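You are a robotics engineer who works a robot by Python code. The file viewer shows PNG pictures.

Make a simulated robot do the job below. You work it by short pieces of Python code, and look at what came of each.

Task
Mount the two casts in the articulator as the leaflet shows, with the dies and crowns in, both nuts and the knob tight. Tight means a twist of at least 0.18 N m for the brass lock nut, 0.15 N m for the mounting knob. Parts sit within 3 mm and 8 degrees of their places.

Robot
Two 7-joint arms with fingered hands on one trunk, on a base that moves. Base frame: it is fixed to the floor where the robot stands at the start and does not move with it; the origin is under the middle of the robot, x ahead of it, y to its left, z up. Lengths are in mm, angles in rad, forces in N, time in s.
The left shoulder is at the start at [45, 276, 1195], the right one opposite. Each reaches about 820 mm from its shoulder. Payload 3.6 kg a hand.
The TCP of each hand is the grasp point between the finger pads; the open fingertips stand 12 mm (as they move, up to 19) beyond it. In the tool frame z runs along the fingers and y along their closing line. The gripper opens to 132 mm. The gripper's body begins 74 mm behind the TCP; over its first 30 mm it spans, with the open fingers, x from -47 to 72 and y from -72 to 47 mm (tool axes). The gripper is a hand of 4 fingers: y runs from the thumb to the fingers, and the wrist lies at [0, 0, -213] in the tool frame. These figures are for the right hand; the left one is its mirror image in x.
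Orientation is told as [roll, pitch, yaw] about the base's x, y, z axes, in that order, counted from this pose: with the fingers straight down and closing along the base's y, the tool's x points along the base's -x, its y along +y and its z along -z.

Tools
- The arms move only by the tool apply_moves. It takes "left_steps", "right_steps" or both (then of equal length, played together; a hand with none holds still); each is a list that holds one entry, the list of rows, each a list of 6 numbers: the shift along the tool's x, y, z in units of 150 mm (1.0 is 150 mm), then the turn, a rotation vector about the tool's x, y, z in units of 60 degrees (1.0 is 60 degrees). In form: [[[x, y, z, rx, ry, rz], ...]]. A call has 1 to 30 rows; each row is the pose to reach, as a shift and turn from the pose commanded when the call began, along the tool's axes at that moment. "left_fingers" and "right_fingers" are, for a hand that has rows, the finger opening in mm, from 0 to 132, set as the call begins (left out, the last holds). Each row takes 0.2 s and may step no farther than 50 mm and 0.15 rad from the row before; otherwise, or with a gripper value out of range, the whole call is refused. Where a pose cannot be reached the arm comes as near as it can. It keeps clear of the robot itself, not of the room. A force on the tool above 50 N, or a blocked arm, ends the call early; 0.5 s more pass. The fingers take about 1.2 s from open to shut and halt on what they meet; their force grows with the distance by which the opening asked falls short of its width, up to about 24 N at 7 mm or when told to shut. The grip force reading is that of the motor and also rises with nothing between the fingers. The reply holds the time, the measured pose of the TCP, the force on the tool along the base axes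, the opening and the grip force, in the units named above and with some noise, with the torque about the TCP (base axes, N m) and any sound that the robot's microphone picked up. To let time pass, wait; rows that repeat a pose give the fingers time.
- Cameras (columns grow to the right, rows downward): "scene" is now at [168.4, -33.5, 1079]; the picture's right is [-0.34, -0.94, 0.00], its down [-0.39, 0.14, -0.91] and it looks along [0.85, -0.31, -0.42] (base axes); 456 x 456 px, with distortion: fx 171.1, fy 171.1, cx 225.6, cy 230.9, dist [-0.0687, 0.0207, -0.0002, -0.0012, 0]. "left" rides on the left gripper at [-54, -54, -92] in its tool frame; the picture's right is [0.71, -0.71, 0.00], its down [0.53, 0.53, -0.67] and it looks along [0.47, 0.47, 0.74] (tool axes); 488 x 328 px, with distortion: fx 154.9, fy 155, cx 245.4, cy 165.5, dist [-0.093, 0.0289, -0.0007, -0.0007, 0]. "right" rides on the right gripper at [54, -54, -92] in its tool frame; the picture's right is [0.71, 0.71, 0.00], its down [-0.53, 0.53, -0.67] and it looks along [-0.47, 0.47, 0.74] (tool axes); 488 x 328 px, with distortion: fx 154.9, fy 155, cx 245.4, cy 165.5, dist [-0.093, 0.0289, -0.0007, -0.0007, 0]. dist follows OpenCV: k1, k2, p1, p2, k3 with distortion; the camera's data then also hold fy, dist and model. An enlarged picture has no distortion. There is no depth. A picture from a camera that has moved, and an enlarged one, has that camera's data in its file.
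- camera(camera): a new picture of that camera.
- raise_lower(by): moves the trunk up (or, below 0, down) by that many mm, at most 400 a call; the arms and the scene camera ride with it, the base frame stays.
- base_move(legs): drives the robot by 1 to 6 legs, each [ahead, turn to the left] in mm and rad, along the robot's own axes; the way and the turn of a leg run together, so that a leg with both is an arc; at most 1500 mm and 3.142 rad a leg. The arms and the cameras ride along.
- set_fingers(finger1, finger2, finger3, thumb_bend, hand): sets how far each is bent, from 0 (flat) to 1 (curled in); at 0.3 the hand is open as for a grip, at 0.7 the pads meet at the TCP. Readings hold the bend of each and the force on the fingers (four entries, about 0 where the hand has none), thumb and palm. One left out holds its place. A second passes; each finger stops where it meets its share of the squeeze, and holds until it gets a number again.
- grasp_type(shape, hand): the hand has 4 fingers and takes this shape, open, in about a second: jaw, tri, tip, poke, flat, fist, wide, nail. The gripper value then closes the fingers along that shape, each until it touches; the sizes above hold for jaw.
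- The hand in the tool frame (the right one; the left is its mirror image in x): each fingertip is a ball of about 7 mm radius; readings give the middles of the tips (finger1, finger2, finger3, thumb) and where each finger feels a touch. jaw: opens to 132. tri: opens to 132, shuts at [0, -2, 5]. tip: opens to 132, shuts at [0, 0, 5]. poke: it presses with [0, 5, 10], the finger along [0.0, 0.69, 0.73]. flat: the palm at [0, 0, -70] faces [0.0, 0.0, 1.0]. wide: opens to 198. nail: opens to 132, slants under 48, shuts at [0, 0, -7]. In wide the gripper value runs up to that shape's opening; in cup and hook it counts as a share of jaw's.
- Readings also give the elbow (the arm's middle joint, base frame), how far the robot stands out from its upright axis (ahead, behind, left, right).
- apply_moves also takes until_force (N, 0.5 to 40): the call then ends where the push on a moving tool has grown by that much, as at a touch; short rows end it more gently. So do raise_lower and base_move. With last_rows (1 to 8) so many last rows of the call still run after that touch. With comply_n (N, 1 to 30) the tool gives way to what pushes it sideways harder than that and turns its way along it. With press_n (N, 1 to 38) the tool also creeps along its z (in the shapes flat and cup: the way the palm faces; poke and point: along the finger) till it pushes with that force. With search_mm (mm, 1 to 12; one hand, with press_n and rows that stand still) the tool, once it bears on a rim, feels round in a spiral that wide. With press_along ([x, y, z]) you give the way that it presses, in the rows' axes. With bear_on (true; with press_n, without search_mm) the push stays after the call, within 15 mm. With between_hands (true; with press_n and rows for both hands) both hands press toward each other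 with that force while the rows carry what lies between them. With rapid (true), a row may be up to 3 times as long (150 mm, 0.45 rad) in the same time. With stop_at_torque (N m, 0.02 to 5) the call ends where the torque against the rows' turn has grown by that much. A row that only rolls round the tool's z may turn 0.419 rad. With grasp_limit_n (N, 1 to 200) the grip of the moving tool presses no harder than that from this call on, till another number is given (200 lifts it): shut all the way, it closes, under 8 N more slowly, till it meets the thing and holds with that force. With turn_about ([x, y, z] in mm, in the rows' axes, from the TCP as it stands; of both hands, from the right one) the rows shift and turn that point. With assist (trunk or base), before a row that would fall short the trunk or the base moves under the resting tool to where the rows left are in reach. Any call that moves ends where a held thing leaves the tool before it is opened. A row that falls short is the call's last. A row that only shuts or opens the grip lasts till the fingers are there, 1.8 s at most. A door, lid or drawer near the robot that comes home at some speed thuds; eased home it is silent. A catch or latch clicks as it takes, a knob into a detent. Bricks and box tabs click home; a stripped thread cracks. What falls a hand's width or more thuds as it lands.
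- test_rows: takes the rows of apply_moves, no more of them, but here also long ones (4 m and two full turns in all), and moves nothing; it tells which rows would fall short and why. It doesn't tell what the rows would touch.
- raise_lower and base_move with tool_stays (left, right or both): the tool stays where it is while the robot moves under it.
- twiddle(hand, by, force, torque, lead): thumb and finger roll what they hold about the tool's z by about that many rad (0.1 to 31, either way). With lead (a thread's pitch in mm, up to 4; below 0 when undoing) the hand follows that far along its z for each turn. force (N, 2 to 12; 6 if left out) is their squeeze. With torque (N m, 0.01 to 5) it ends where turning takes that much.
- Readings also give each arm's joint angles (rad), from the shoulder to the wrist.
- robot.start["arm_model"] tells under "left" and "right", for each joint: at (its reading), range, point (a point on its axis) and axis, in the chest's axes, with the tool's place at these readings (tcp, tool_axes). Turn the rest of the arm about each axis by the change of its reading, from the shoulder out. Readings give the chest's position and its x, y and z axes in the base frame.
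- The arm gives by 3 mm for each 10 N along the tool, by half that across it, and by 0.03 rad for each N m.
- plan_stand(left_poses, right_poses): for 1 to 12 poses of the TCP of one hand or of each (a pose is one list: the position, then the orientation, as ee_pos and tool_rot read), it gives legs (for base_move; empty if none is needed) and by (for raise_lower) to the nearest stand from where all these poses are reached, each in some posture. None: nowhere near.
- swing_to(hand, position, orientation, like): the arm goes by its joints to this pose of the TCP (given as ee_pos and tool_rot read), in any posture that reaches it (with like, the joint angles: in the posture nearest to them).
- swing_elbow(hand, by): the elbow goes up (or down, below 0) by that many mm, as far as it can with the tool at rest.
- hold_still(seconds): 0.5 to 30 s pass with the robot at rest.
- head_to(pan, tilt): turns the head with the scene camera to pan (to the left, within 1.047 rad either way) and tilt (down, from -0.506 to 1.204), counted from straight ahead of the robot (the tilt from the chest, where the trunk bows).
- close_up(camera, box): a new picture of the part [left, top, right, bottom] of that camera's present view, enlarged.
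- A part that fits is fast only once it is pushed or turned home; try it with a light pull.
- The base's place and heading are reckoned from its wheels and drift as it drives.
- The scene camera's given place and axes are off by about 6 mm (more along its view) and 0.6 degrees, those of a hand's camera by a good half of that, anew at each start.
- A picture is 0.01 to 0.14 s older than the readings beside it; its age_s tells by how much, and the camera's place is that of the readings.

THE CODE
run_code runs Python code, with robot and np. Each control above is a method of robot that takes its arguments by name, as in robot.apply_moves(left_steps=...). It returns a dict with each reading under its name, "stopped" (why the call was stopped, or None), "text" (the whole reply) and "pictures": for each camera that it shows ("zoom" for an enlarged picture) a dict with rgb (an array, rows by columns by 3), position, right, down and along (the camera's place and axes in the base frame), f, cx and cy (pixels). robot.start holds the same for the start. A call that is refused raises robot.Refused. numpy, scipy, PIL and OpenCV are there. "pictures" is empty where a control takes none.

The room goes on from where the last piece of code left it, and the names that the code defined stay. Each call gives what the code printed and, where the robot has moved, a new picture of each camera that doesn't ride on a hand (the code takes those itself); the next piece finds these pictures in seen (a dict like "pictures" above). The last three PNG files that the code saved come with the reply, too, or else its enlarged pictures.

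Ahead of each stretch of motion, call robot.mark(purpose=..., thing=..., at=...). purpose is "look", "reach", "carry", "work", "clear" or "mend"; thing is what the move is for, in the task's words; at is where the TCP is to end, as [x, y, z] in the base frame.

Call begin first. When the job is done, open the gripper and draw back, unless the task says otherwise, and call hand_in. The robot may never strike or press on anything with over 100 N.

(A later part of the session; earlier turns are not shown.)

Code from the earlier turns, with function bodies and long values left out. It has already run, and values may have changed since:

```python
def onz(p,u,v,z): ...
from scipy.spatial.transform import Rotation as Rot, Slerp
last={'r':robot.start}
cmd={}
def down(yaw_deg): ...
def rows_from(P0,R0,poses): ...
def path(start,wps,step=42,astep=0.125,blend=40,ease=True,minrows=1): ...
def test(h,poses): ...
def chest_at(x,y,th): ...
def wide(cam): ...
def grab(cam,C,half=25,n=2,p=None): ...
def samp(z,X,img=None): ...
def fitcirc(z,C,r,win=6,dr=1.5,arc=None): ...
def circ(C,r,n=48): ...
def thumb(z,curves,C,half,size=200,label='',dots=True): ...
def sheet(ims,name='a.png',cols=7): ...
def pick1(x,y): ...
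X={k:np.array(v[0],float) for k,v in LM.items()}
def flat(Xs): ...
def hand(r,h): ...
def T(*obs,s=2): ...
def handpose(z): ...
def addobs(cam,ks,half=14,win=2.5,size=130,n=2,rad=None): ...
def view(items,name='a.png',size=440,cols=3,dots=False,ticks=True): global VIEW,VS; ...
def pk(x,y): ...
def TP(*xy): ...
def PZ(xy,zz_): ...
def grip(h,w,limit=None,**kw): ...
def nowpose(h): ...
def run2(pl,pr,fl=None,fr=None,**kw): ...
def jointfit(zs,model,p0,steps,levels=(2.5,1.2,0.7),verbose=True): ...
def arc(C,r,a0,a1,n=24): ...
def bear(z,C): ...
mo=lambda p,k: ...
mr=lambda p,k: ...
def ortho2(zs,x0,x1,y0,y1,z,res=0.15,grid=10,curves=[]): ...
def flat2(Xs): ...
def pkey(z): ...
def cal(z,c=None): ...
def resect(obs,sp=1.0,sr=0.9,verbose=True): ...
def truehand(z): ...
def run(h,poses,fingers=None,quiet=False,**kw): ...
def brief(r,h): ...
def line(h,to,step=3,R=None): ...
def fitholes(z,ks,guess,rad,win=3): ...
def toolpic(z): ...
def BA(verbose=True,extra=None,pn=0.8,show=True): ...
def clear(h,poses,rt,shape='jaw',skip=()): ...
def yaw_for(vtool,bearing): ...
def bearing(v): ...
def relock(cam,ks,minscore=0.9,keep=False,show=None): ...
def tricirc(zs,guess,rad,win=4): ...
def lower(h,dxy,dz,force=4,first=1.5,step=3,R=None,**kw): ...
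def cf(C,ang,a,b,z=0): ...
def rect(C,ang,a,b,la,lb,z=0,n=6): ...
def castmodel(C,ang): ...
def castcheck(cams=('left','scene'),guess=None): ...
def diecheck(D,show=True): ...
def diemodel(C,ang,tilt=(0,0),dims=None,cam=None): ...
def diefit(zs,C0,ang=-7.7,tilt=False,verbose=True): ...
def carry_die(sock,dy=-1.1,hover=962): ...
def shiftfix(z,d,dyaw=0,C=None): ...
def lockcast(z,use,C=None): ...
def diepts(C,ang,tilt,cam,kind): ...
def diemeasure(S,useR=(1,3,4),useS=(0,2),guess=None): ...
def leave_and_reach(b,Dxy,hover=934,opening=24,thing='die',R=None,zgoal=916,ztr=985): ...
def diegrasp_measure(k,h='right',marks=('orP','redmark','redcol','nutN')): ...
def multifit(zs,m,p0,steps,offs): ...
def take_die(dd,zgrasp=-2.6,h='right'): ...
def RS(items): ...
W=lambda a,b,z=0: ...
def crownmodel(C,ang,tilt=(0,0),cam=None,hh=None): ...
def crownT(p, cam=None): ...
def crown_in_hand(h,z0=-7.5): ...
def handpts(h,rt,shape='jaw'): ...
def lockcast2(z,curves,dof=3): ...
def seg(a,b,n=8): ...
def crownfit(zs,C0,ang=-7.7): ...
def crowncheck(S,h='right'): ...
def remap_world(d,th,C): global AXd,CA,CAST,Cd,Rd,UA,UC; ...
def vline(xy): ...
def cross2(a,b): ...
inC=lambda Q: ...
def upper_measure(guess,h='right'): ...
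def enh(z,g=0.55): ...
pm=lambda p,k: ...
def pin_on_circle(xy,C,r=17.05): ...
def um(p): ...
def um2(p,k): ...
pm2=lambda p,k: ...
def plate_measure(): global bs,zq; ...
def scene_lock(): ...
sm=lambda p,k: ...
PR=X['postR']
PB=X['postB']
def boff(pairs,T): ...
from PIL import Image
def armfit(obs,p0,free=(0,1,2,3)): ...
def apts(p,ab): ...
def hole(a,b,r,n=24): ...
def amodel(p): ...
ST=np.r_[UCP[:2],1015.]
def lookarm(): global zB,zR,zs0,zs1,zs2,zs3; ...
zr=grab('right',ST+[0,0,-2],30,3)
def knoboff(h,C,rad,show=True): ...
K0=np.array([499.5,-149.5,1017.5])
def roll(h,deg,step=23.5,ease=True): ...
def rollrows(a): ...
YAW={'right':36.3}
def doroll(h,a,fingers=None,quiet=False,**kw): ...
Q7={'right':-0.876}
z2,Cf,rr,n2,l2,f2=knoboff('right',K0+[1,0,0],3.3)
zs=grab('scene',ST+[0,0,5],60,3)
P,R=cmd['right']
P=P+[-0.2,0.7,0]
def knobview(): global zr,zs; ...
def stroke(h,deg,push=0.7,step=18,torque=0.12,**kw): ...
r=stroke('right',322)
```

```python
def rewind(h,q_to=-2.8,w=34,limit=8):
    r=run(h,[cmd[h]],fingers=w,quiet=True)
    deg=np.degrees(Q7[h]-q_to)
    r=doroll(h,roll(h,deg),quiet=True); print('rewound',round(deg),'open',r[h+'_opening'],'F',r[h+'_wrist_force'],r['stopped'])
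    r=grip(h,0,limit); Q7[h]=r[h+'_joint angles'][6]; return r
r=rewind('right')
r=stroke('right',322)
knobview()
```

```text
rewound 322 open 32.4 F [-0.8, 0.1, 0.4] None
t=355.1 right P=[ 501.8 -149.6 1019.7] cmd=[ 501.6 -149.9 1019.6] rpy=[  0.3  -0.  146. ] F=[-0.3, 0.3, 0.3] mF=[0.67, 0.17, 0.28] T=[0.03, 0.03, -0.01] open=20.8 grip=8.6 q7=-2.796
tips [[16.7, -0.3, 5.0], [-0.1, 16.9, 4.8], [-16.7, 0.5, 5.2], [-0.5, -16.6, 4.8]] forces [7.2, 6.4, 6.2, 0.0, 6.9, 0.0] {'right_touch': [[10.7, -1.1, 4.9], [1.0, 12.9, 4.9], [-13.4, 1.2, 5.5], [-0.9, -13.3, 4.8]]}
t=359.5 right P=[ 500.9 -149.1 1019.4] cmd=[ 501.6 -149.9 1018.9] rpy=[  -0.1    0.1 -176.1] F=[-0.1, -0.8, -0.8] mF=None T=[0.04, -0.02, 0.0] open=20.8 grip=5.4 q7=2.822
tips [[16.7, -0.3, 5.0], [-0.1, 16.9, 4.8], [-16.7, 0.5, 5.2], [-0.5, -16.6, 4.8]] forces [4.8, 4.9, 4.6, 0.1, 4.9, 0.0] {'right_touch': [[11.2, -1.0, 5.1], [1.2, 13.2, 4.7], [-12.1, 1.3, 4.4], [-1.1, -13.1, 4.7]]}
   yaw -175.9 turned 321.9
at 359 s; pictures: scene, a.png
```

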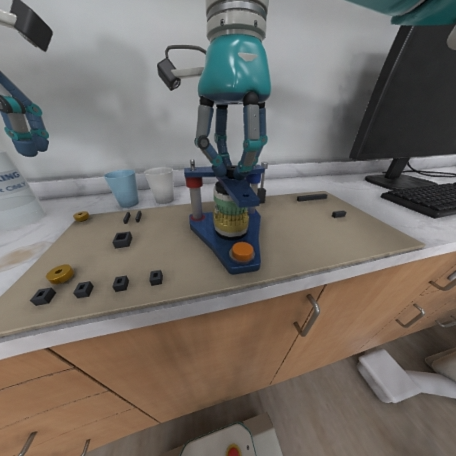

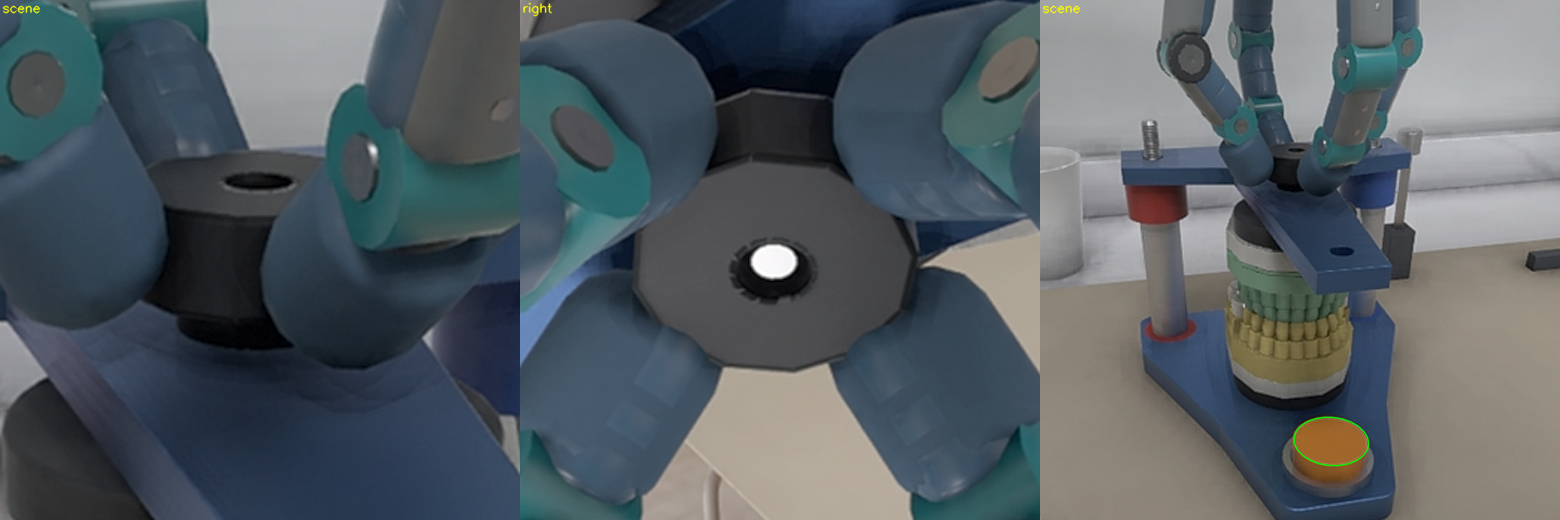

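```python
print(last['r']['text'])
za=grab('scene',ST+[0,0,-22],50,3); zb=grab('scene',PR+[0,0,-22],28,3); zc_=grab('scene',PB+[0,0,-22],28,3); zd=grab('right',ST+[0,0,-35],60,3)
view([(za,ST+[0,0,-22],45),(zb,PR+[0,0,-22],25),(zc_,PB+[0,0,-22],25),(zd,ST+[0,0,-35],55)],size=600,cols=2)
```

```text
time_s: 359.5
left_ee_pos: [591.2, 129.1, 1054.3]
left_tool_rot: [-0.001, -0.003, -0.591]
left_wrist_force: [0.1, -0.4, -0.4]
left_torque: [0.01, 0.02, 0.0]
left_opening: 59.8
left_finger_force: 0.0
left_shape: jaw
left_bend: [0.52, 0.52, 0.52, 0.52]
left_finger forces: [0.0, 0.0, 0.0, 0.0, 0.2, 0.1]
left_fingertips: [[-37.0, 0.2, 5.0], [0.0, 35.5, 5.0], [36.5, -0.8, 5.0], [0.5, -36.8, 4.7]]
left_joint angles: [1.464, 0.951, -1.136, 1.775, -1.463, 1.67, -0.895]
left_elbow: [478.2, 397.5, 1235.5]
right_ee_pos: [500.9, -149.1, 1019.4]
right_tool_rot: [-0.001, 0.001, -3.073]
right_wrist_force: [-0.1, -0.8, -0.8]
right_torque: [0.04, -0.02, 0.0]
right_opening: 20.8
right_finger_force: 5.4
right_shape: jaw
right_bend: [0.64, 0.64, 0.64, 0.64]
right_finger forces: [4.8, 4.9, 4.6, 0.1, 4.9, 0.0]
right_fingertips: [[16.7, -0.3, 5.0], [-0.1, 16.9, 4.8], [-16.7, 0.5, 5.2], [-0.5, -16.6, 4.8]]
right_touch: [[11.2, -1.0, 5.1], [1.2, 13.2, 4.7], [-12.1, 1.3, 4.4], [-1.1, -13.1, 4.7]]
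right_joint angles: [1.405, 0.67, -1.084, 1.861, 1.555, -1.719, 2.822]
right_elbow: [401.2, -418.5, 1189.6]
right joints allow a turn about the tool's z of: [0.175, -5.76]
trunk travel left (down, up): [-461.0, 215.0]
robot x, y, heading: [112.4, -4.2, -0.132]
stands out: [520.0, 260.0, 507.0, 433.0]
chest position: [116.7, -4.3, 1187.9]
chest axes: [[0.9911, -0.1319, -0.0181], [0.1319, 0.9913, 0.0001], [0.018, -0.0025, 0.9998]]
head pan, tilt: [-0.25, 0.6]
at 359 s; pictures: a.png
```

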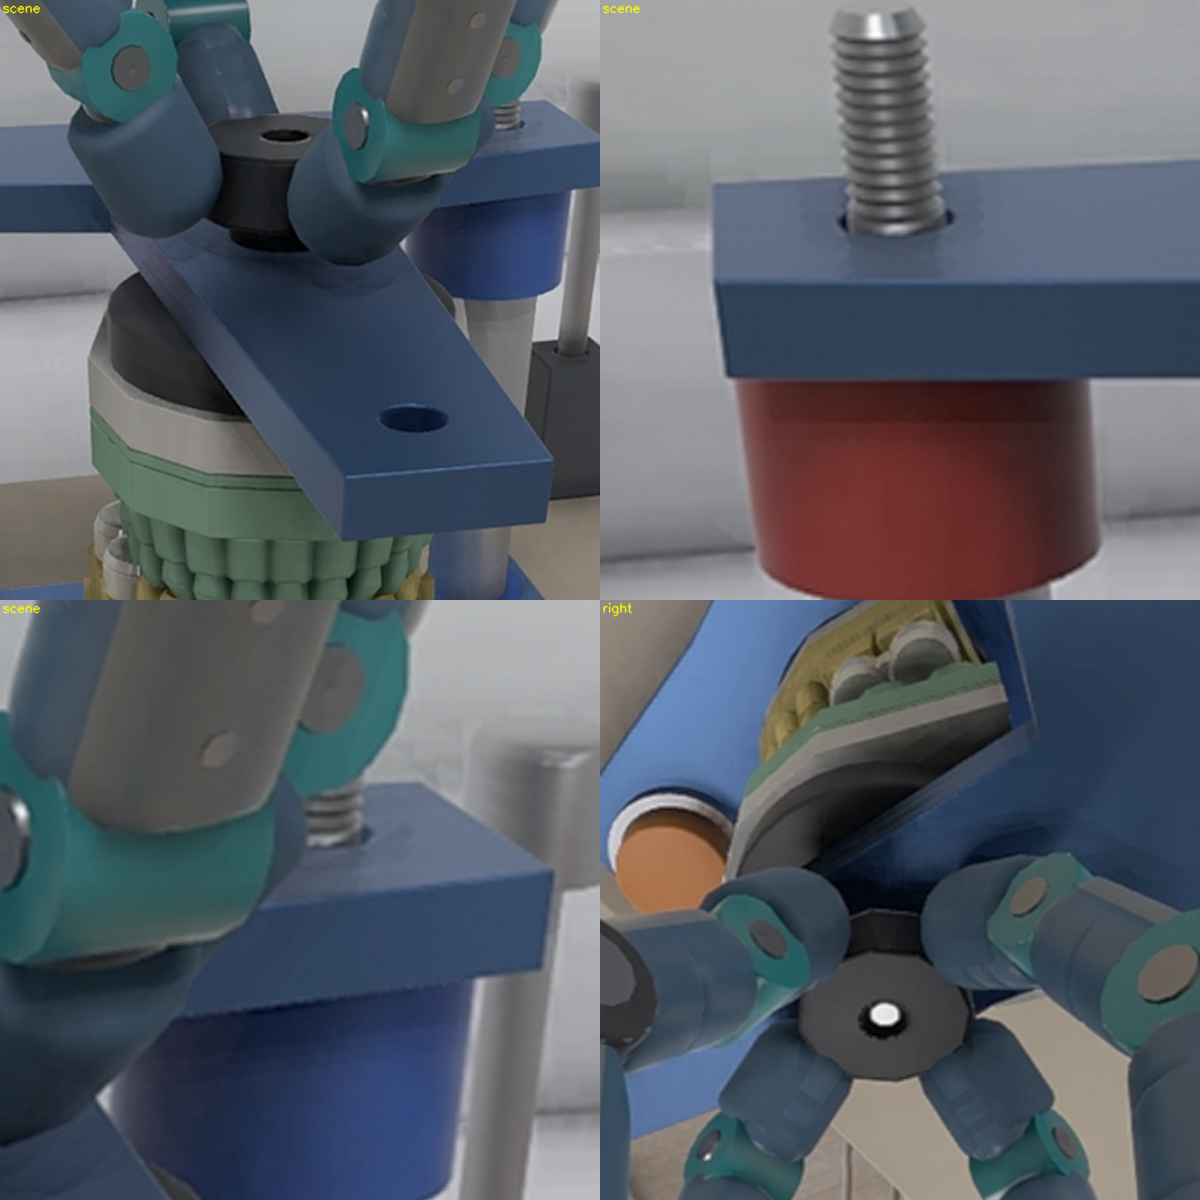

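```python
r=rewind('right',limit=10)
r=stroke('right',322,push=0.7,step=12,torque=0.1)
knobview()
```

```text
rewound 322 open 32.7 F [0.3, 0.6, -0.2] None
t=365.1 right P=[ 501.3 -148.9 1018.4] cmd=[ 501.6 -149.9 1018.9] rpy=[  0.   -0.1 146. ] F=[0.3, 0.4, -0.8] mF=[0.27, 0.15, 0.12] T=[0.0, -0.06, 0.0] open=19.6 grip=6.9 q7=-2.801
tips [[18.5, -0.9, 6.0], [0.0, 18.3, 5.9], [-15.9, -0.3, 5.0], [0.3, -16.0, 4.7]] forces [7.2, 6.8, 5.2, 0.0, 7.6, 0.0] {'right_touch': [[14.3, -0.8, 5.4], [0.9, 13.2, 5.8], [-12.0, 2.4, 5.6], [-0.4, -12.0, 5.4]]}
t=371.4 right P=[ 502.  -149.8 1017.7] cmd=[ 501.6 -149.9 1018.2] rpy=[  -0.2   -0.1 -176. ] F=[0.8, -0.8, 0.1] mF=None T=[-0.02, 0.0, 0.05] open=19.1 grip=9.4 q7=2.822
tips [[16.6, -0.1, 4.9], [0.1, 17.3, 4.4], [-15.9, -0.3, 5.0], [0.3, -16.0, 4.7]] forces [9.3, 9.2, 7.6, 0.0, 10.4, 0.0] {'right_touch': [[12.2, -0.2, 4.6], [1.3, 13.6, 5.7], [-12.7, 0.8, 4.5], [-1.2, -12.7, 5.1]]}
   yaw -175.8 turned 322.2
at 371 s; pictures: scene, a.png
```

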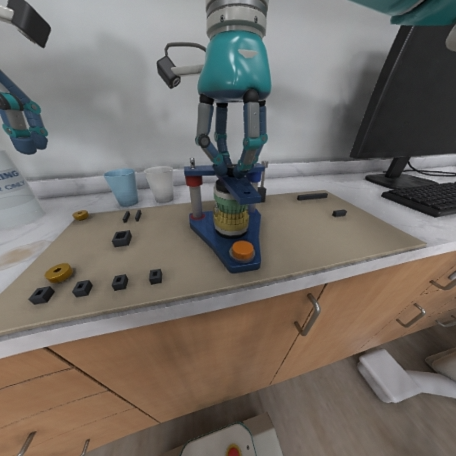

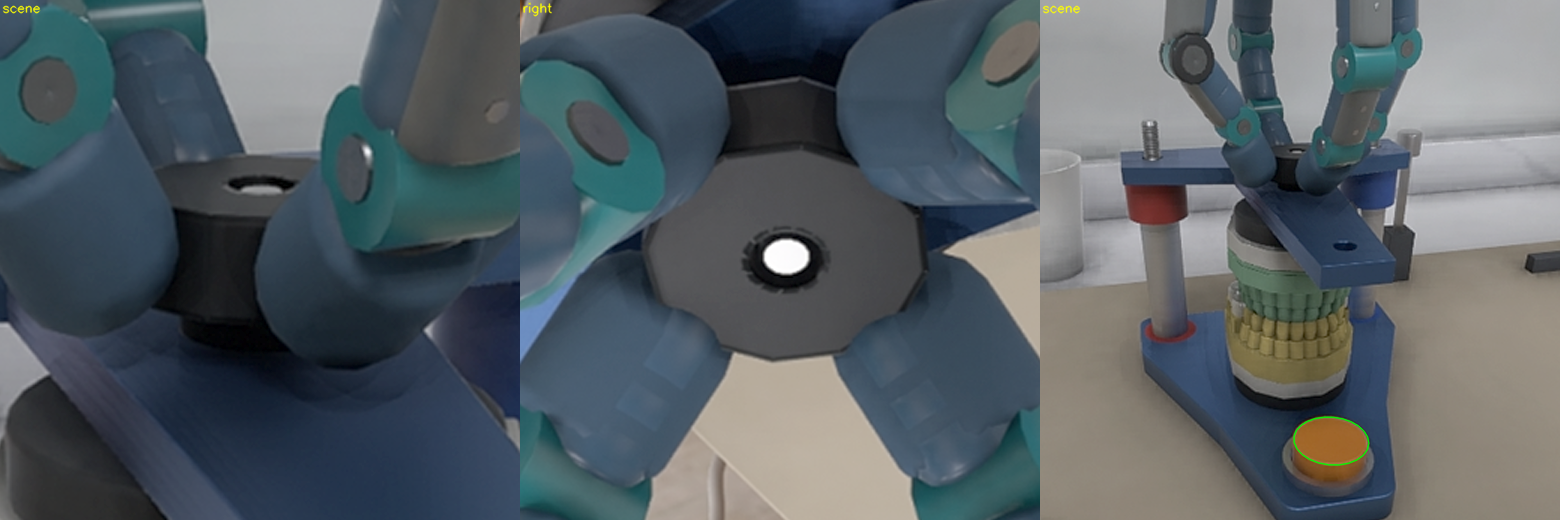

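```python
r=rewind('right',limit=10)
r=stroke('right',322,push=0.3,step=12,torque=0.1)
knobview()
```

```text
rewound 322 open 32.3 F [0.8, 0.2, 0.0] None
t=377.2 right P=[ 500.8 -149.4 1018.7] cmd=[ 501.6 -149.9 1018.2] rpy=[  0.3  -0.2 146.2] F=[-0.2, -0.1, -0.3] mF=[0.18, -0.06, 0.39] T=[0.03, -0.01, 0.02] open=20.1 grip=7.3 q7=-2.805
tips [[17.3, -0.1, 6.7], [-0.1, 16.4, 5.8], [-15.9, -0.2, 5.3], [0.5, -17.4, 6.4]] forces [5.8, 4.5, 4.3, 0.0, 5.9, 0.0] {'right_touch': [[13.9, -1.6, 6.4], [0.9, 13.2, 4.8], [-12.5, 1.1, 4.5], [0.4, -13.1, 5.6]]}
t=383.2 right P=[ 502.3 -148.3 1017.4] cmd=[ 501.6 -149.9 1017.9] rpy=[  -0.1   -0.3 -145.4] F=[-0.4, 1.0, -0.3] mF=None T=[-0.04, 0.01, -0.02] open=20.8 grip=10.2 q7=2.286
   stopped in row 27 (right hand): the torque grew by the amount asked; the commanded pose is now the measured one
tips [[16.6, 0.1, 4.9], [0.7, 16.0, 6.1], [-15.9, -0.2, 5.3], [0.6, -15.8, 4.9]] forces [9.0, 9.1, 8.7, 0.0, 9.4, 0.1] {'right_touch': [[13.3, -0.8, 4.4], [1.1, 11.6, 5.4], [-12.4, 0.5, 5.5], [-0.4, -11.9, 5.2]]}
   yaw -145.4 turned 291.7
at 383 s; pictures: scene, a.png
```

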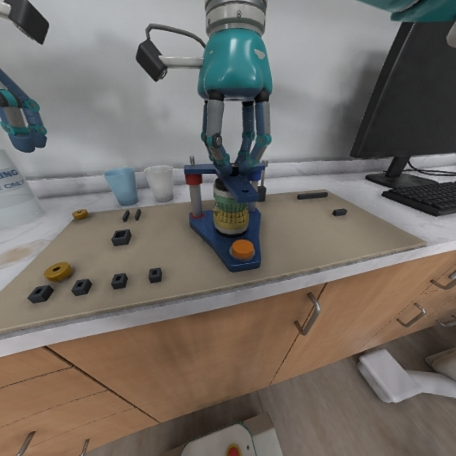

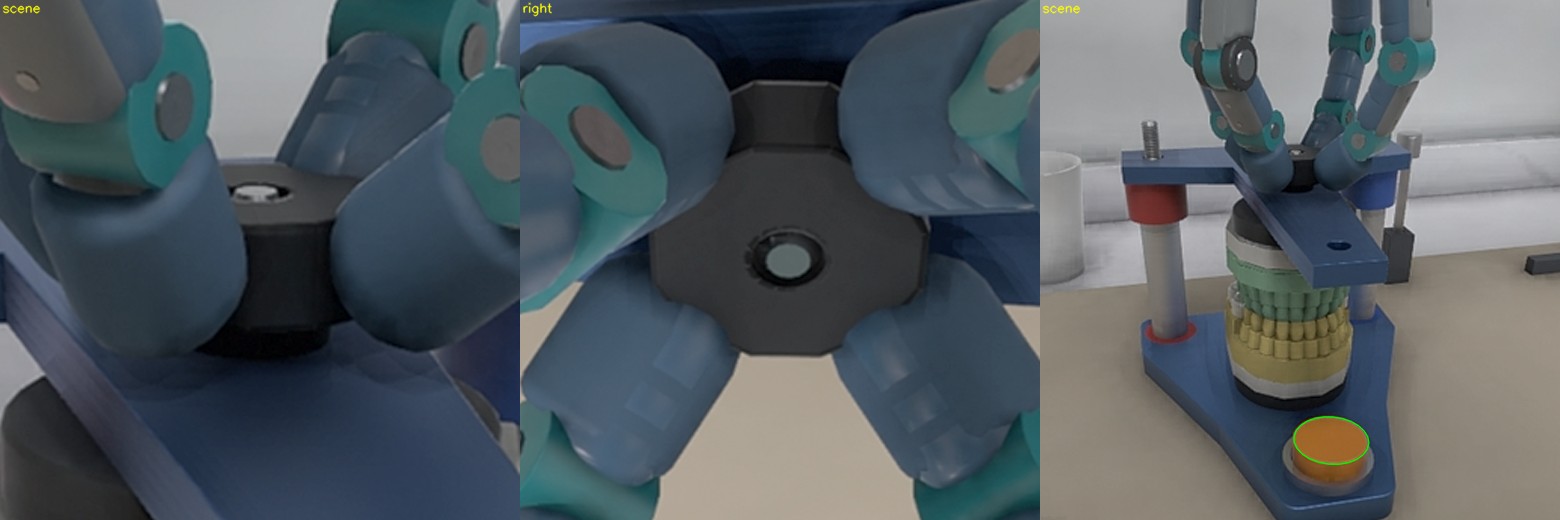

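```python
def tighten(h,deg,step,torque,push=1.2):
    n=min(29,int(np.ceil(deg/step))); a=-np.arange(1,n+1)*deg/n; P,R=cmd[h]
    rows=[[0,0,push/150,0,0,0]]+[[0,0,push/150,0,0,-float(x)/60] for x in a]
    q0=Q7[h]; r=robot.apply_moves(**{h+'_steps':[rows]},stop_at_torque=torque); last['r']=r
    q=r[h+'_joint angles'][6]
    if r['stopped']:
        ym=np.degrees(r[h+'_tool_rot'][2]); YAW[h]=ym+360*np.round((YAW[h]+np.degrees(q0-q)-ym)/360)
    else: YAW[h]+=a[-1]
    Q7[h]=q; cmd[h]=(P-[0,0,push],down(YAW[h])); brief(r,h); hand(r,h); print('   yaw',round(YAW[h],1),'turned',round(np.degrees(q-q0),1))
    return r
r=tighten('right',36,1.3,0.24)
knobview()
```

```text
t=389.3 right P=[ 501.7 -149.8 1016.1] cmd=[ 501.6 -149.9 1016.7] rpy=[   0.3   -0.3 -172.5] F=[0.3, -0.8, 2.4] mF=None T=[0.0, 0.0, 0.17] open=20.7 grip=10.4 q7=2.759
   stopped in row 24 (right hand): the torque grew by the amount asked; the commanded pose is now the measured one
tips [[16.0, -0.3, 5.2], [-0.1, 15.8, 4.1], [-15.9, -0.2, 5.3], [0.6, -15.8, 4.9]] forces [8.2, 9.2, 8.8, 0.0, 8.6, 0.1] {'right_touch': [[11.7, 0.3, 5.0], [-0.7, 11.8, 3.4], [-11.1, 0.0, 5.1], [0.0, -11.7, 5.0]]}
   yaw -172.5 turned 27.1
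at 389 s; pictures: scene, a.png
```

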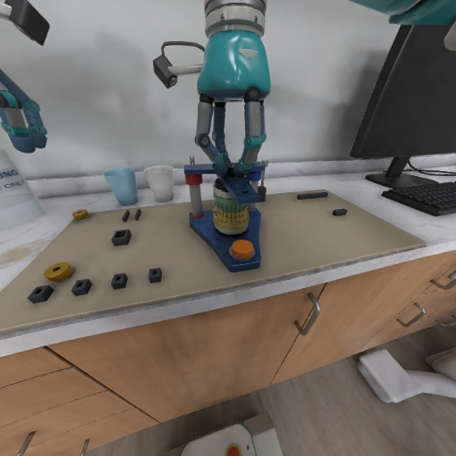

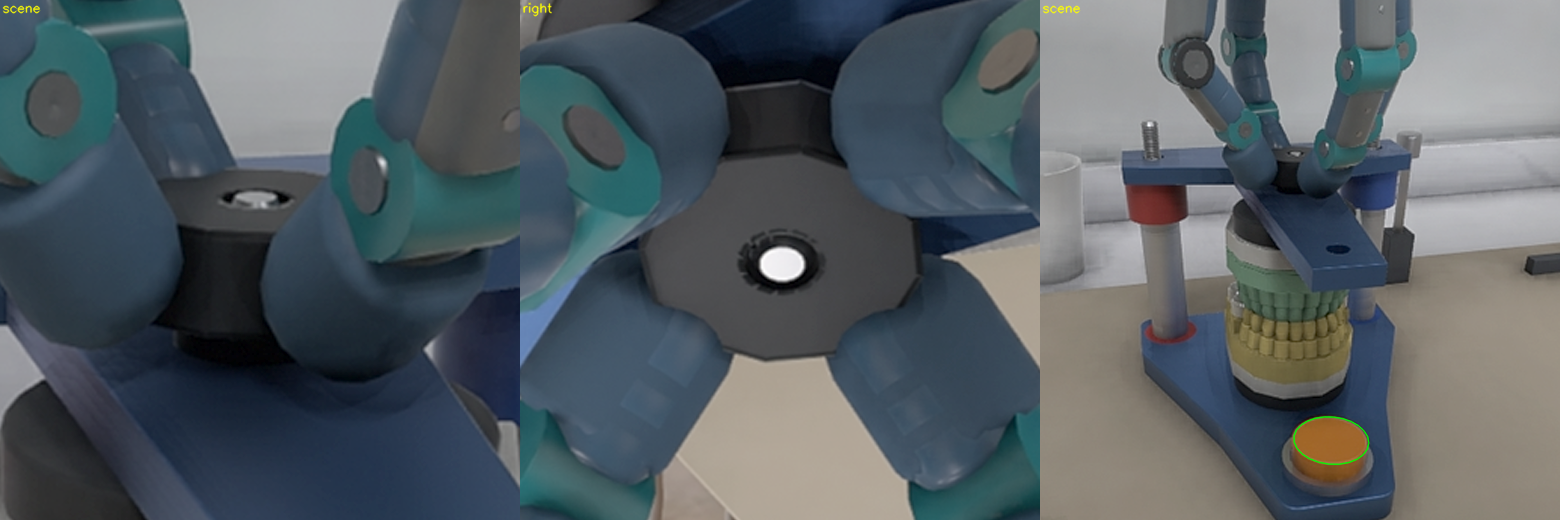

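```python
robot.mark(purpose='clear',thing='black mounting knob',at=[502,-150,1060])
r=run('right',[cmd['right']],fingers=36); hand(r,'right')
for nm,T in (('postR',[570,-105,1019]),('postB',[550,-213.5,1019]),('postB hi',[550,-213.5,1045]),('nutN',[498,108.7,910]),('nutF',[681.5,129.6,910])):
    for yw in (-34,-90,30):
        pp=path(cmd['left'],[(np.array(T,float),down(yw))],step=100,astep=0.5)
        print(nm,yw,robot.test_rows(left_steps=[rows_from(*cmd['left'],pp)])['text'].split('\n')[:3])
```

```text
t=390.5 right P=[ 500.9 -148.2 1015.8] cmd=[ 501.6 -149.9 1016.7] rpy=[   0.2   -0.4 -172.9] F=[0.1, 0.0, -0.4] mF=[0.0, -0.66, 1.14] T=[0.0, 0.03, -0.02] open=36.1 grip=0.0 q7=2.766
tips [[24.9, -0.2, 5.0], [0.1, 25.2, 5.2], [-24.2, 0.0, 4.8], [-0.5, -24.2, 4.5]] forces [0.0, 0.1, 0.0, 0.1, 0.0, 0.0] {}
postR -34 ['every row is in reach', 'left fingertips at the last pose, as now bent (base frame): [[602.0, -126.0, 1012.0], [591.0, -75.0, 1012.0], [541.0, -85.0, 1012.0], [550.0, -136.0, 1012.0]]']
postR -90 ['every row is in reach', 'left fingertips at the last pose, as now bent (base frame): [[571.0, -142.0, 1012.0], [607.0, -105.0, 1012.0], [571.0, -69.0, 1012.0], [534.0, -105.0, 1012.0]]']
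postR 30 ['every row is in reach', 'left fingertips at the last pose, as now bent (base frame): [[603.0, -86.0, 1012.0], [553.0, -74.0, 1012.0], [540.0, -123.0, 1012.0], [590.0, -137.0, 1012.0]]']
postB -34 ['left hand would fall short: row 3, 4, 5 (row 3: the arm would meet the other arm; short by 14.0 mm and 0.0 rad; no clear posture reaches the last pose from here; it does with the base 200.0 mm ahead and 0.0 to the left and the trunk moved by -300.0; with assist the robot looks for a place from which the rows are in reach)', 'left fingertips at the last pose, as now bent (base frame): [[582.0, -234.0, 1012.0], [571.0, -184.0, 1012.0], [521.0, -193.0, 1012.0], [531.0, -244.0, 1012.0]]']
postB -90 ['left hand would fall short: row 3, 4, 5 (row 3: the arm would meet the other arm; short by 14.0 mm and 0.035 rad; no clear posture reaches the last pose from here; it does with the base 200.0 mm ahead and 0.0 to the left and the trunk moved by -300.0; with assist the robot looks for a place from which the rows are in reach)', 'left fingertips at the last pose, as now bent (base frame): [[551.0, -250.0, 1012.0], [587.0, -213.0, 1012.0], [551.0, -177.0, 1012.0], [514.0, -214.0, 1012.0]]']
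postB 30 ['left hand would fall short: row 3, 4, 5 (row 3: the arm would meet the other arm; short by 14.0 mm and 0.052 rad; no clear posture reaches the last pose from here; it does with the base 200.0 mm ahead and 0.0 to the left and the trunk moved by -150.0; it does with the tool turned by [-0.506, 0.14, 0.0] rad about the base axes; with assist the robot looks for a place from which the rows are in reach)', 'left fingertips at the last pose, as now bent (base frame): [[583.0, -195.0, 1012.0], [533.0, -182.0, 1012.0], [520.0, -232.0, 1012.0], [570.0, -245.0, 1012.0]]']
postB hi -34 ['left hand would fall short: row 3, 4, 5 (row 3: the arm would meet the other arm; short by 14.0 mm and 0.0 rad; no clear posture reaches the last pose from here; it does with the base 200.0 mm ahead and 0.0 to the left and the trunk moved by -150.0; with assist the robot looks for a place from which the rows are in reach)', 'left fingertips at the last pose, as now bent (base frame): [[582.0, -234.0, 1038.0], [571.0, -184.0, 1038.0], [521.0, -193.0, 1038.0], [531.0, -244.0, 1038.0]]']
postB hi -90 ['left hand would fall short: row 3, 4, 5 (row 3: the arm would meet the other arm; short by 14.0 mm and 0.035 rad; no clear posture reaches the last pose from here; it does with the base 300.0 mm ahead and 0.0 to the left and the trunk moved by -300.0; with assist the robot looks for a place from which the rows are in reach)', 'left fingertips at the last pose, as now bent (base frame): [[551.0, -250.0, 1038.0], [587.0, -213.0, 1038.0], [551.0, -177.0, 1038.0], [514.0, -214.0, 1038.0]]']
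postB hi 30 ['left hand would fall short: row 3, 4, 5 (row 3: the arm would meet the other arm; short by 14.0 mm and 0.052 rad; no clear posture reaches the last pose from here; it does with the base 200.0 mm ahead and 0.0 to the left and the trunk moved by -150.0; it does with the tool turned by [-0.506, 0.14, 0.0] rad about the base axes; with assist the robot looks for a place from which the rows are in reach)', 'left fingertips at the last pose, as now bent (base frame): [[583.0, -195.0, 1038.0], [533.0, -182.0, 1038.0], [520.0, -232.0, 1038.0], [570.0, -245.0, 1038.0]]']
nutN -34 ['every row is in reach', 'left fingertips at the last pose, as now bent (base frame): [[529.0, 88.0, 903.0], [518.0, 138.0, 903.0], [469.0, 128.0, 903.0], [478.0, 78.0, 903.0]]']
nutN -90 ['every row is in reach', 'left fingertips at the last pose, as now bent (base frame): [[499.0, 71.0, 903.0], [534.0, 108.0, 903.0], [498.0, 144.0, 903.0], [461.0, 108.0, 903.0]]']
nutN 30 ['every row is in reach', 'left fingertips at the last pose, as now bent (base frame): [[530.0, 127.0, 903.0], [480.0, 139.0, 902.0], [467.0, 90.0, 903.0], [517.0, 76.0, 903.0]]']
nutF -34 ['every row is in reach', 'left fingertips at the last pose, as now bent (base frame): [[713.0, 109.0, 903.0], [702.0, 160.0, 903.0], [652.0, 150.0, 903.0], [661.0, 99.0, 903.0]]']
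nutF -90 ['every row is in reach', 'left fingertips at the last pose, as now bent (base frame): [[682.0, 93.0, 903.0], [718.0, 130.0, 903.0], [682.0, 166.0, 903.0], [645.0, 130.0, 903.0]]']
nutF 30 ['every row is in reach', 'left fingertips at the last pose, as now bent (base frame): [[714.0, 148.0, 903.0], [664.0, 161.0, 903.0], [651.0, 112.0, 903.0], [700.0, 98.0, 903.0]]']
at 391 s; pictures: scene
```

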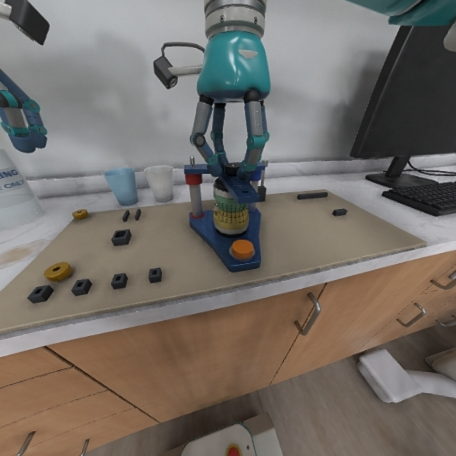

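```python
P0=np.array([501.,-149.,1016.2]); cmd['right']=(P0,down(YAW['right']))
pr=[(P0+[0,0,6],cmd['right'][1])]; pr+=path(pr[0],[(P0+[0,0,46],cmd['right'][1]),(np.array([560,-300,1075.]),down(-155)),(np.array([580,-420,1075.]),down(-143))],blend=26)
NN=X['nutN']; RL=down(-58)
pl=path(cmd['left'],[(np.array([NN[0],NN[1],1000.]),RL),(np.array([NN[0],NN[1],942.]),RL)],blend=40,minrows=len(pr))
print(len(pr),len(pl),clear('right',pr,25),test('right',pr),test('left',pl))
robot.mark(purpose='reach',thing='brass lock nut',at=[NN[0],NN[1],910])
r=run2(pl,pr,fl=44); hand(r,'left')
z=grab('left',NN,45,3); zs=grab('scene',NN,45,3); Ph,Rh=truehand(z)
view([(z,NN+[-8,0,0],42,[circ(NN,13.7,12)]),(zs,NN+[-8,0,0],42,[circ(NN,13.7,12)])],size=700)
```

```text
11 11 {'arm3': 3.1, 'arm4': 3.1, 'arm5': 3.3, 'stud': 11.1, 'uplate': 12.7, 'arm2': 15.9, 'stack': 20.7, 'corner-1': 22.3, 'arm6': 22.3, 'corner1': 22.4} every row is in reach every row is in reach
t=393.2 left P=[498.4 108.3 938.7] cmd=[498.  108.7 942. ] rpy=[  0.1  -0.1 -57.6] F=[0.5, -0.7, 0.5] mF=None T=[0.02, 0.0, 0.04] open=43.8 grip=0.1 q7=-0.979
t=393.2 right P=[ 578.8 -421.6 1076.1] cmd=[ 580. -420. 1075.] rpy=[   0.2   -0.3 -143.4] F=[-0.8, 0.5, 0.2] mF=None T=[0.03, 0.01, 0.01] open=36.2 grip=0.1 q7=1.419
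tips [[-28.0, -0.5, 5.1], [0.3, 29.2, 6.3], [28.5, 0.2, 5.2], [0.2, -28.9, 5.2]] forces [0.0, 0.0, 0.0, 0.0, 0.0, 0.0] {}
at 393 s; pictures: scene, a.png
```

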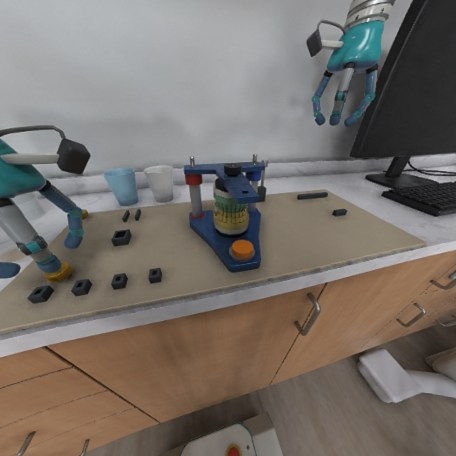

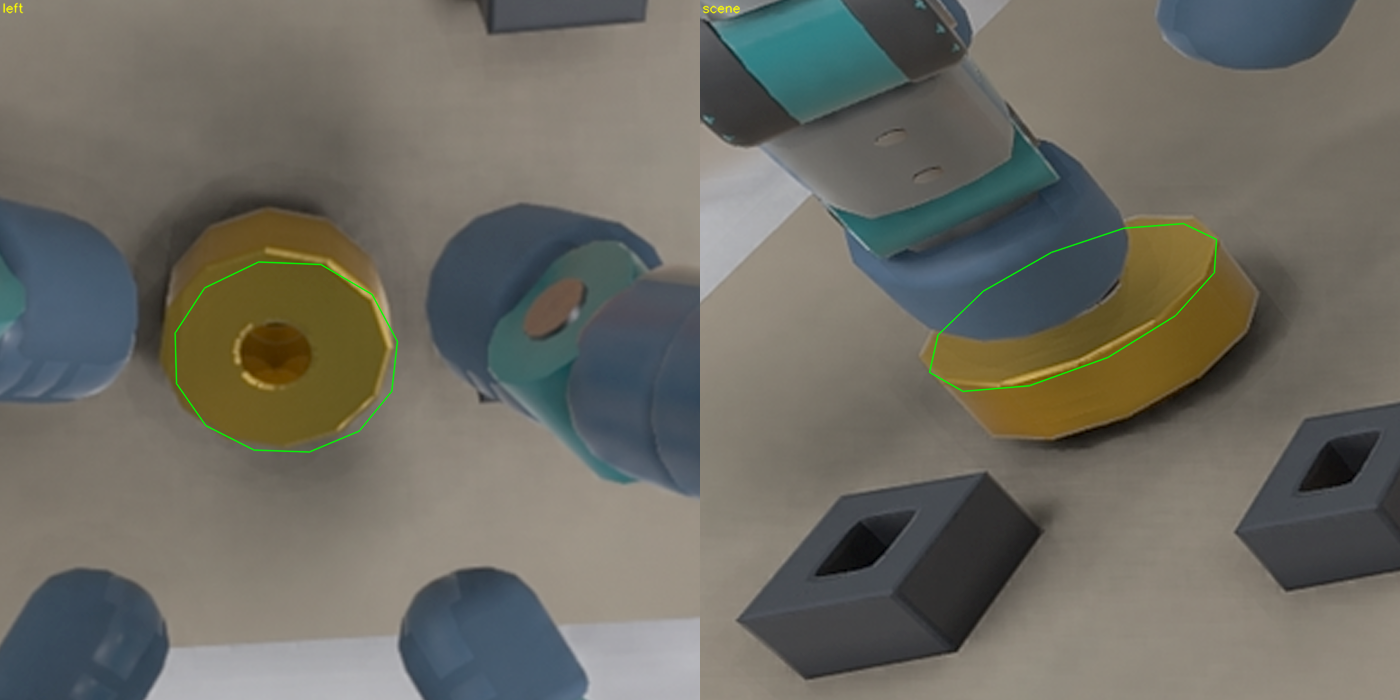

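```python
for xy in ((806,678),(957,651),(1042,530)): print('bottom',PZ(xy,893.3))
for zt in (901,903): print([PZ(xy,zt)[:2].round(1) for xy in ((738,621),(893,593),(988,472),(842,496))])
z3,Cf,rr,n3,l3,f3=knoboff('left',NN+[1,-1,0],4.3); _=knoboff('left',NN+[1,-1,0],13.5)
for nm,T in (('postB',[550,-213.5,1017]),('postB hi',[550,-213.5,1045])):
    for yw in (-58,-120,60):
        pp=path(cmd['left'],[(np.array([498,108,1050.]),RL),(np.array([T[0],T[1],1050.]),down(yw)),(np.array(T,float),down(yw))],step=60,astep=0.4)
        print(nm,yw,len(pp),test('left',pp))
```

```text
bottom [460.8 126.3 893.3]
bottom [458.8 112.6 893.3]
bottom [474.6 110.6 893.3]
[array([464. , 129.3]), array([462.1, 115.5]), array([478. , 113.2]), array([480.1, 127.2])]
[array([461.8, 127.3]), array([459.9, 113.7]), array([475.7, 111.3]), array([477.7, 125.2])]
left centre [498.9 107.5 907.1] r 4.36 s 1.89 hand [498.3 107.7 939.4] d [ 0.5 -0.2] left -0.59 far -0.1 n [-1.   0.2]
left centre [499.2 107.1 907.1] r 13.5 s 1.45 hand [498.3 107.7 939.4] d [ 0.9 -0.6] left -0.99 far -0.32 n [-1.   0.2]
postB -58 10 left hand would fall short: row 8, 9, 10 (row 8: the arm would meet the robot's body; short by 16.0 mm and 0.0 rad; no clear posture reaches the last pose from here; it does with the base 200.0 mm ahead and 0.0 to the left and the trunk moved by -300.0; it does with the tool turned by [-0.227, -0.14, 0.0] rad about the base axes; with assist the robot looks for a place from which the rows are in reach)
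postB -120 10 left hand would fall short: row 8, 9, 10 (row 8: the arm would meet the robot's body; short by 16.0 mm and 0.052 rad; no clear posture reaches the last pose from here; it does with the base 200.0 mm ahead and 0.0 to the left and the trunk moved by -150.0; it does with the tool turned by [-0.122, -0.227, 0.0] rad about the base axes; with assist the robot looks for a place from which the rows are in reach)
postB 60 10 left hand would fall short: row 8, 9, 10 (row 8: the arm would meet the robot's body; short by 17.0 mm and 0.105 rad; no clear posture reaches the last pose from here; it does with the base 200.0 mm ahead and 0.0 to the left and the trunk moved by -150.0; it does with the tool turned by [-0.122, -0.227, 0.0] rad about the base axes; with assist the robot looks for a place from which the rows are in reach)
postB hi -58 9 left hand would fall short: row 8, 9 (row 8: the arm would meet the robot's body; short by 25.0 mm and 0.0 rad; no clear posture reaches the last pose from here; it does with the base 300.0 mm ahead and 0.0 to the left and the trunk moved by -300.0; it does with the tool turned by [-0.227, -0.14, 0.0] rad about the base axes; with assist the robot looks for a place from which the rows are in reach)
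postB hi -120 9 left hand would fall short: row 8, 9 (row 8: the arm would meet the robot's body; short by 25.0 mm and 0.087 rad; no clear posture reaches the last pose from here; it does with the base 200.0 mm ahead and 0.0 to the left and the trunk moved by -150.0; it does with the tool turned by [-0.122, -0.227, 0.0] rad about the base axes; with assist the robot looks for a place from which the rows are in reach)
postB hi 60 9 left hand would fall short: row 8, 9 (row 8: the arm would meet the robot's body; short by 27.0 mm and 0.157 rad; no clear posture reaches the last pose from here; it does with the base 200.0 mm ahead and 0.0 to the left and the trunk moved by -150.0; it does with the tool turned by [-0.122, -0.227, 0.0] rad about the base axes; with assist the robot looks for a place from which the rows are in reach)
at 393 s; pictures: scene, 2382_zoom.png, 2383_zoom.png, 2384_zoom.png
```

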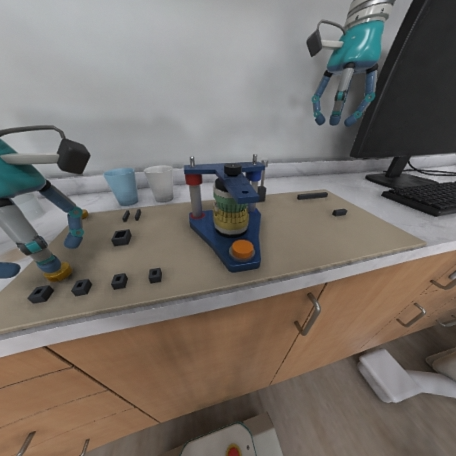

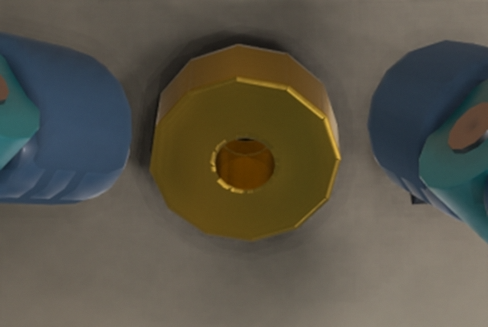

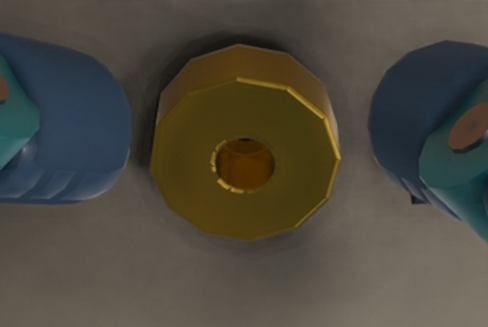

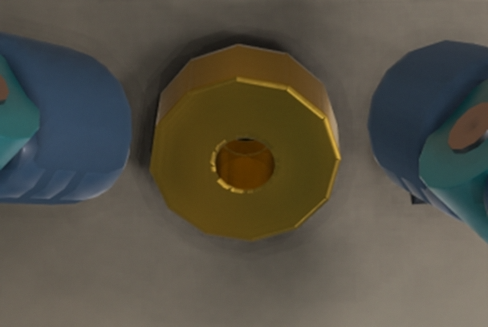

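```python
def pose(P,yw): return [float(x) for x in P]+[0.,0.,float(np.radians(yw))]
print(robot.plan_stand(left_poses=[pose([550,-213.5,1045],-58),pose([550,-213.5,1015],-58),pose([570,-105,1015],-58),pose([681.5,129.6,910],-58)])['text'])
print(robot.plan_stand(right_poses=[pose([498,108.7,910],32),pose([498,108.7,1000],32),pose([550,-213.5,1015],32)])['text'])
pw=wide('scene'); Image.fromarray(pw['rgb']).resize((912,912),Image.LANCZOS).save('b.png')
print(pw['position'])
```

```text
legs: [[0.0, 0.785], [-106.1, 0.0], [0.0, -1.309]]
by: 0.0
legs: [[0.0, -1.571], [-150.0, 0.0], [0.0, 1.571]]
by: 0.0
[ 274.4  -48.1 1074.2]
at 393 s; pictures: scene, b.png
```

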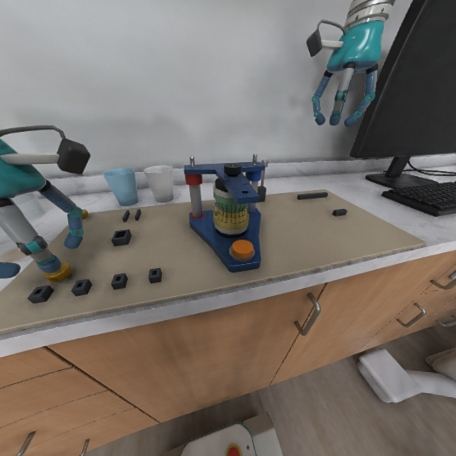

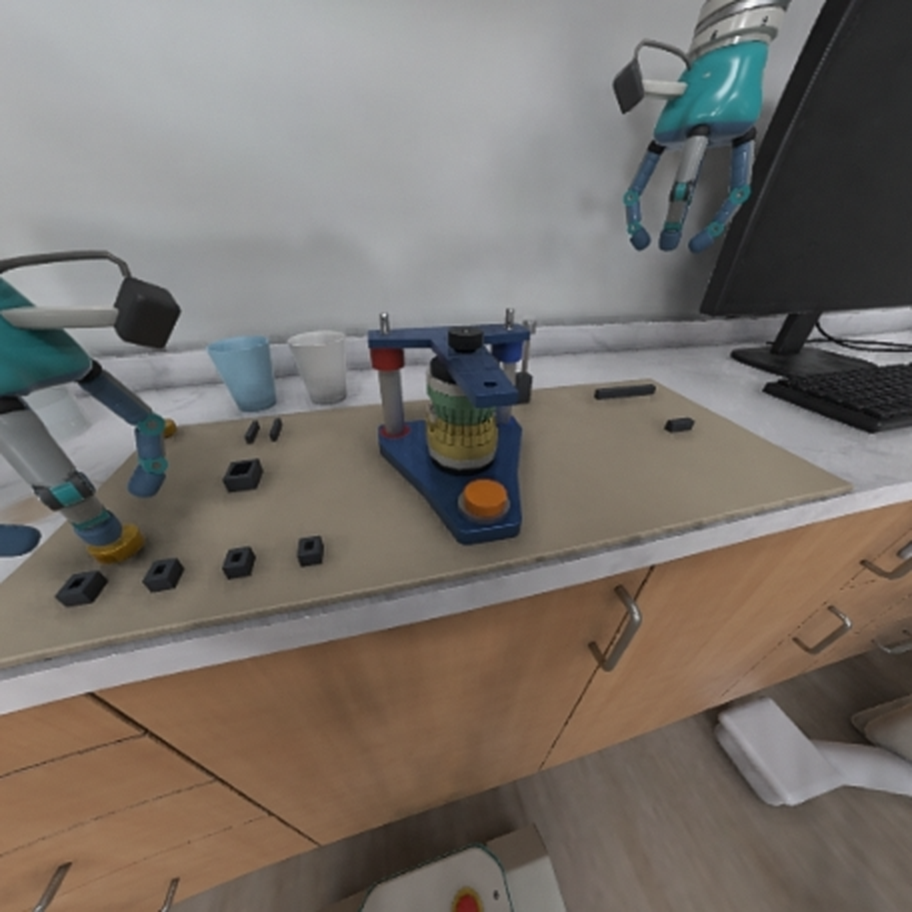

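```python
B0=np.array([112.4,-4.2,0])
def rotb(P,th): 
    return B0+Rot.from_euler('z',th).apply(np.array(P,float)-B0)
for th in (0.06,0.09,0.12,0.15,0.2):
    T=rotb([550,-213.5,1016],th); res=[]
    for yw in (-58,-150,100):
        pp=path(cmd['left'],[(np.array([498,108,1050.]),RL),(np.array([T[0],T[1],1050.]),down(yw)),(T,down(yw))],step=60,astep=0.4)
        res.append(test('left',pp)[:110])
    print(th,T.round(0),res)
pc=cal(pw)
for zt in (150,250,350):
    print(zt,[ (lambda q:(np.round(Rot.from_euler('z',0.132).apply(q-B0)[:2])))(onz(pc,uu_/2,vv_/2,zt)) for uu_,vv_ in ((535,825),(480,845),(335,905))])
print('cabinet foot',[np.round(Rot.from_euler('z',0.132).apply(onz(pc,uu_/2,vv_/2,zt)-B0)) for zt in (0,100) for uu_,vv_ in ((540,770),(320,845))])
print('counter edge',np.round(Rot.from_euler('z',0.132).apply(onz(pc,450/2,590/2,891)-B0)))
for zt in (300,500,700): print('white thing',zt,[np.round(Rot.from_euler('z',0.132).apply(onz(pc,uu_/2,vv_/2,zt)-B0)[:2]) for uu_,vv_ in ((718,715),(775,803),(900,790))])
```

```text
0.06 [ 562. -187. 1016.] ["left hand would fall short: row 8, 9 (row 8: the arm would meet the robot's body; short by 18.0 mm and 0.0 rad", "left hand would fall short: row 8, 9 (row 8: the arm would meet the robot's body; short by 20.0 mm and 0.087 r", "left hand would fall short: row 10, 11 (row 10: the arm would meet the robot's body; short by 22.0 mm and 0.15"]
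0.09 [ 567. -173. 1016.] ["left hand would fall short: row 8, 9 (row 8: the arm would meet the robot's body; short by 5.0 mm and 0.0 rad;", "left hand would fall short: row 8, 9 (row 8: the arm would meet the robot's body; short by 5.0 mm and 0.017 ra", "left hand would fall short: row 10, 11 (row 10: the arm would meet the robot's body; short by 6.0 mm and 0.035"]
0.12 [ 572. -160. 1016.] ['every row is in reach', 'every row is in reach', 'every row is in reach']
0.15 [ 576. -146. 1016.] ['every row is in reach', 'every row is in reach', 'every row is in reach']
0.2 [ 583. -122. 1016.] ['every row is in reach', 'every row is in reach', 'every row is in reach']
150 [array([ 239., -207.]), array([241., -97.]), array([239., 160.])]
250 [array([ 231., -187.]), array([233., -89.]), array([231., 141.])]
350 [array([ 223., -167.]), array([224., -81.]), array([223., 121.])]
cabinet foot [array([ 336., -290.,    0.]), array([338., 225.,   0.]), array([ 320., -265.,  100.]), array([321., 202., 100.])]
counter edge [289. -52. 891.]
white thing 300 [array([ 272., -595.]), array([ 152., -578.]), array([ 123., -796.])]
white thing 500 [array([ 245., -447.]), array([ 155., -434.]), array([ 134., -597.])]
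white thing 700 [array([ 217., -299.]), array([ 158., -291.]), array([ 144., -397.])]
at 393 s; pictures: scene
```

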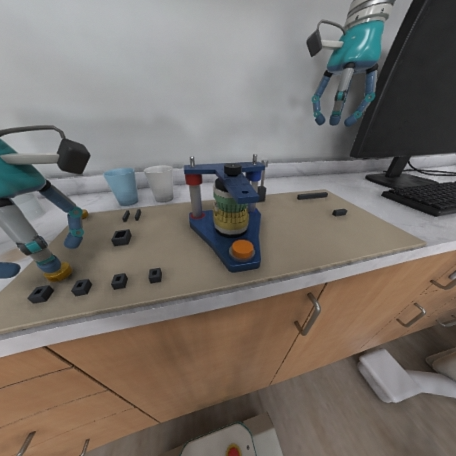

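```python
RL=down(-66); P=cmd['left'][0]+[0.7,-0.3,0]
pp=[(P-[0,0,z],down(y)) for z,y in ((3,-60),(10,-64),(18,-66),(25,-66),(29,-66),(30,-66))]
r=run('left',pp,fingers=36); hand(r,'left')
z3,Cf,rr,n3,l3,f3=knoboff('left',NN+[1,-1,0],4.3)
zs=grab('scene',NN,45,3); z=grab('left',NN,40,2)
view([(z,NN,32),(zs,NN+[-8,0,0],42)],size=600)
```

```text
t=394.6 left P=[500.1 110.3 909.8] cmd=[498.7 108.4 912. ] rpy=[ -0.2   0.1 -65.6] F=[-0.2, -0.2, 0.8] mF=None T=[-0.04, 0.04, 0.03] open=36.5 grip=0.1 q7=-1.133
tips [[-24.9, 0.1, 5.1], [0.1, 23.6, 5.2], [25.4, -0.5, 5.3], [0.0, -25.0, 5.5]] forces [0.0, 0.0, 0.0, 0.0, 0.0, 0.0] {}
left centre [499.3 109.2 907.1] r 4.34 s 2.24 hand [499.9 108.6 909.4] d [-0.6  0.5] left 0.75 far 0.26 n [-0.9  0.4]
at 395 s; pictures: scene, a.png
```

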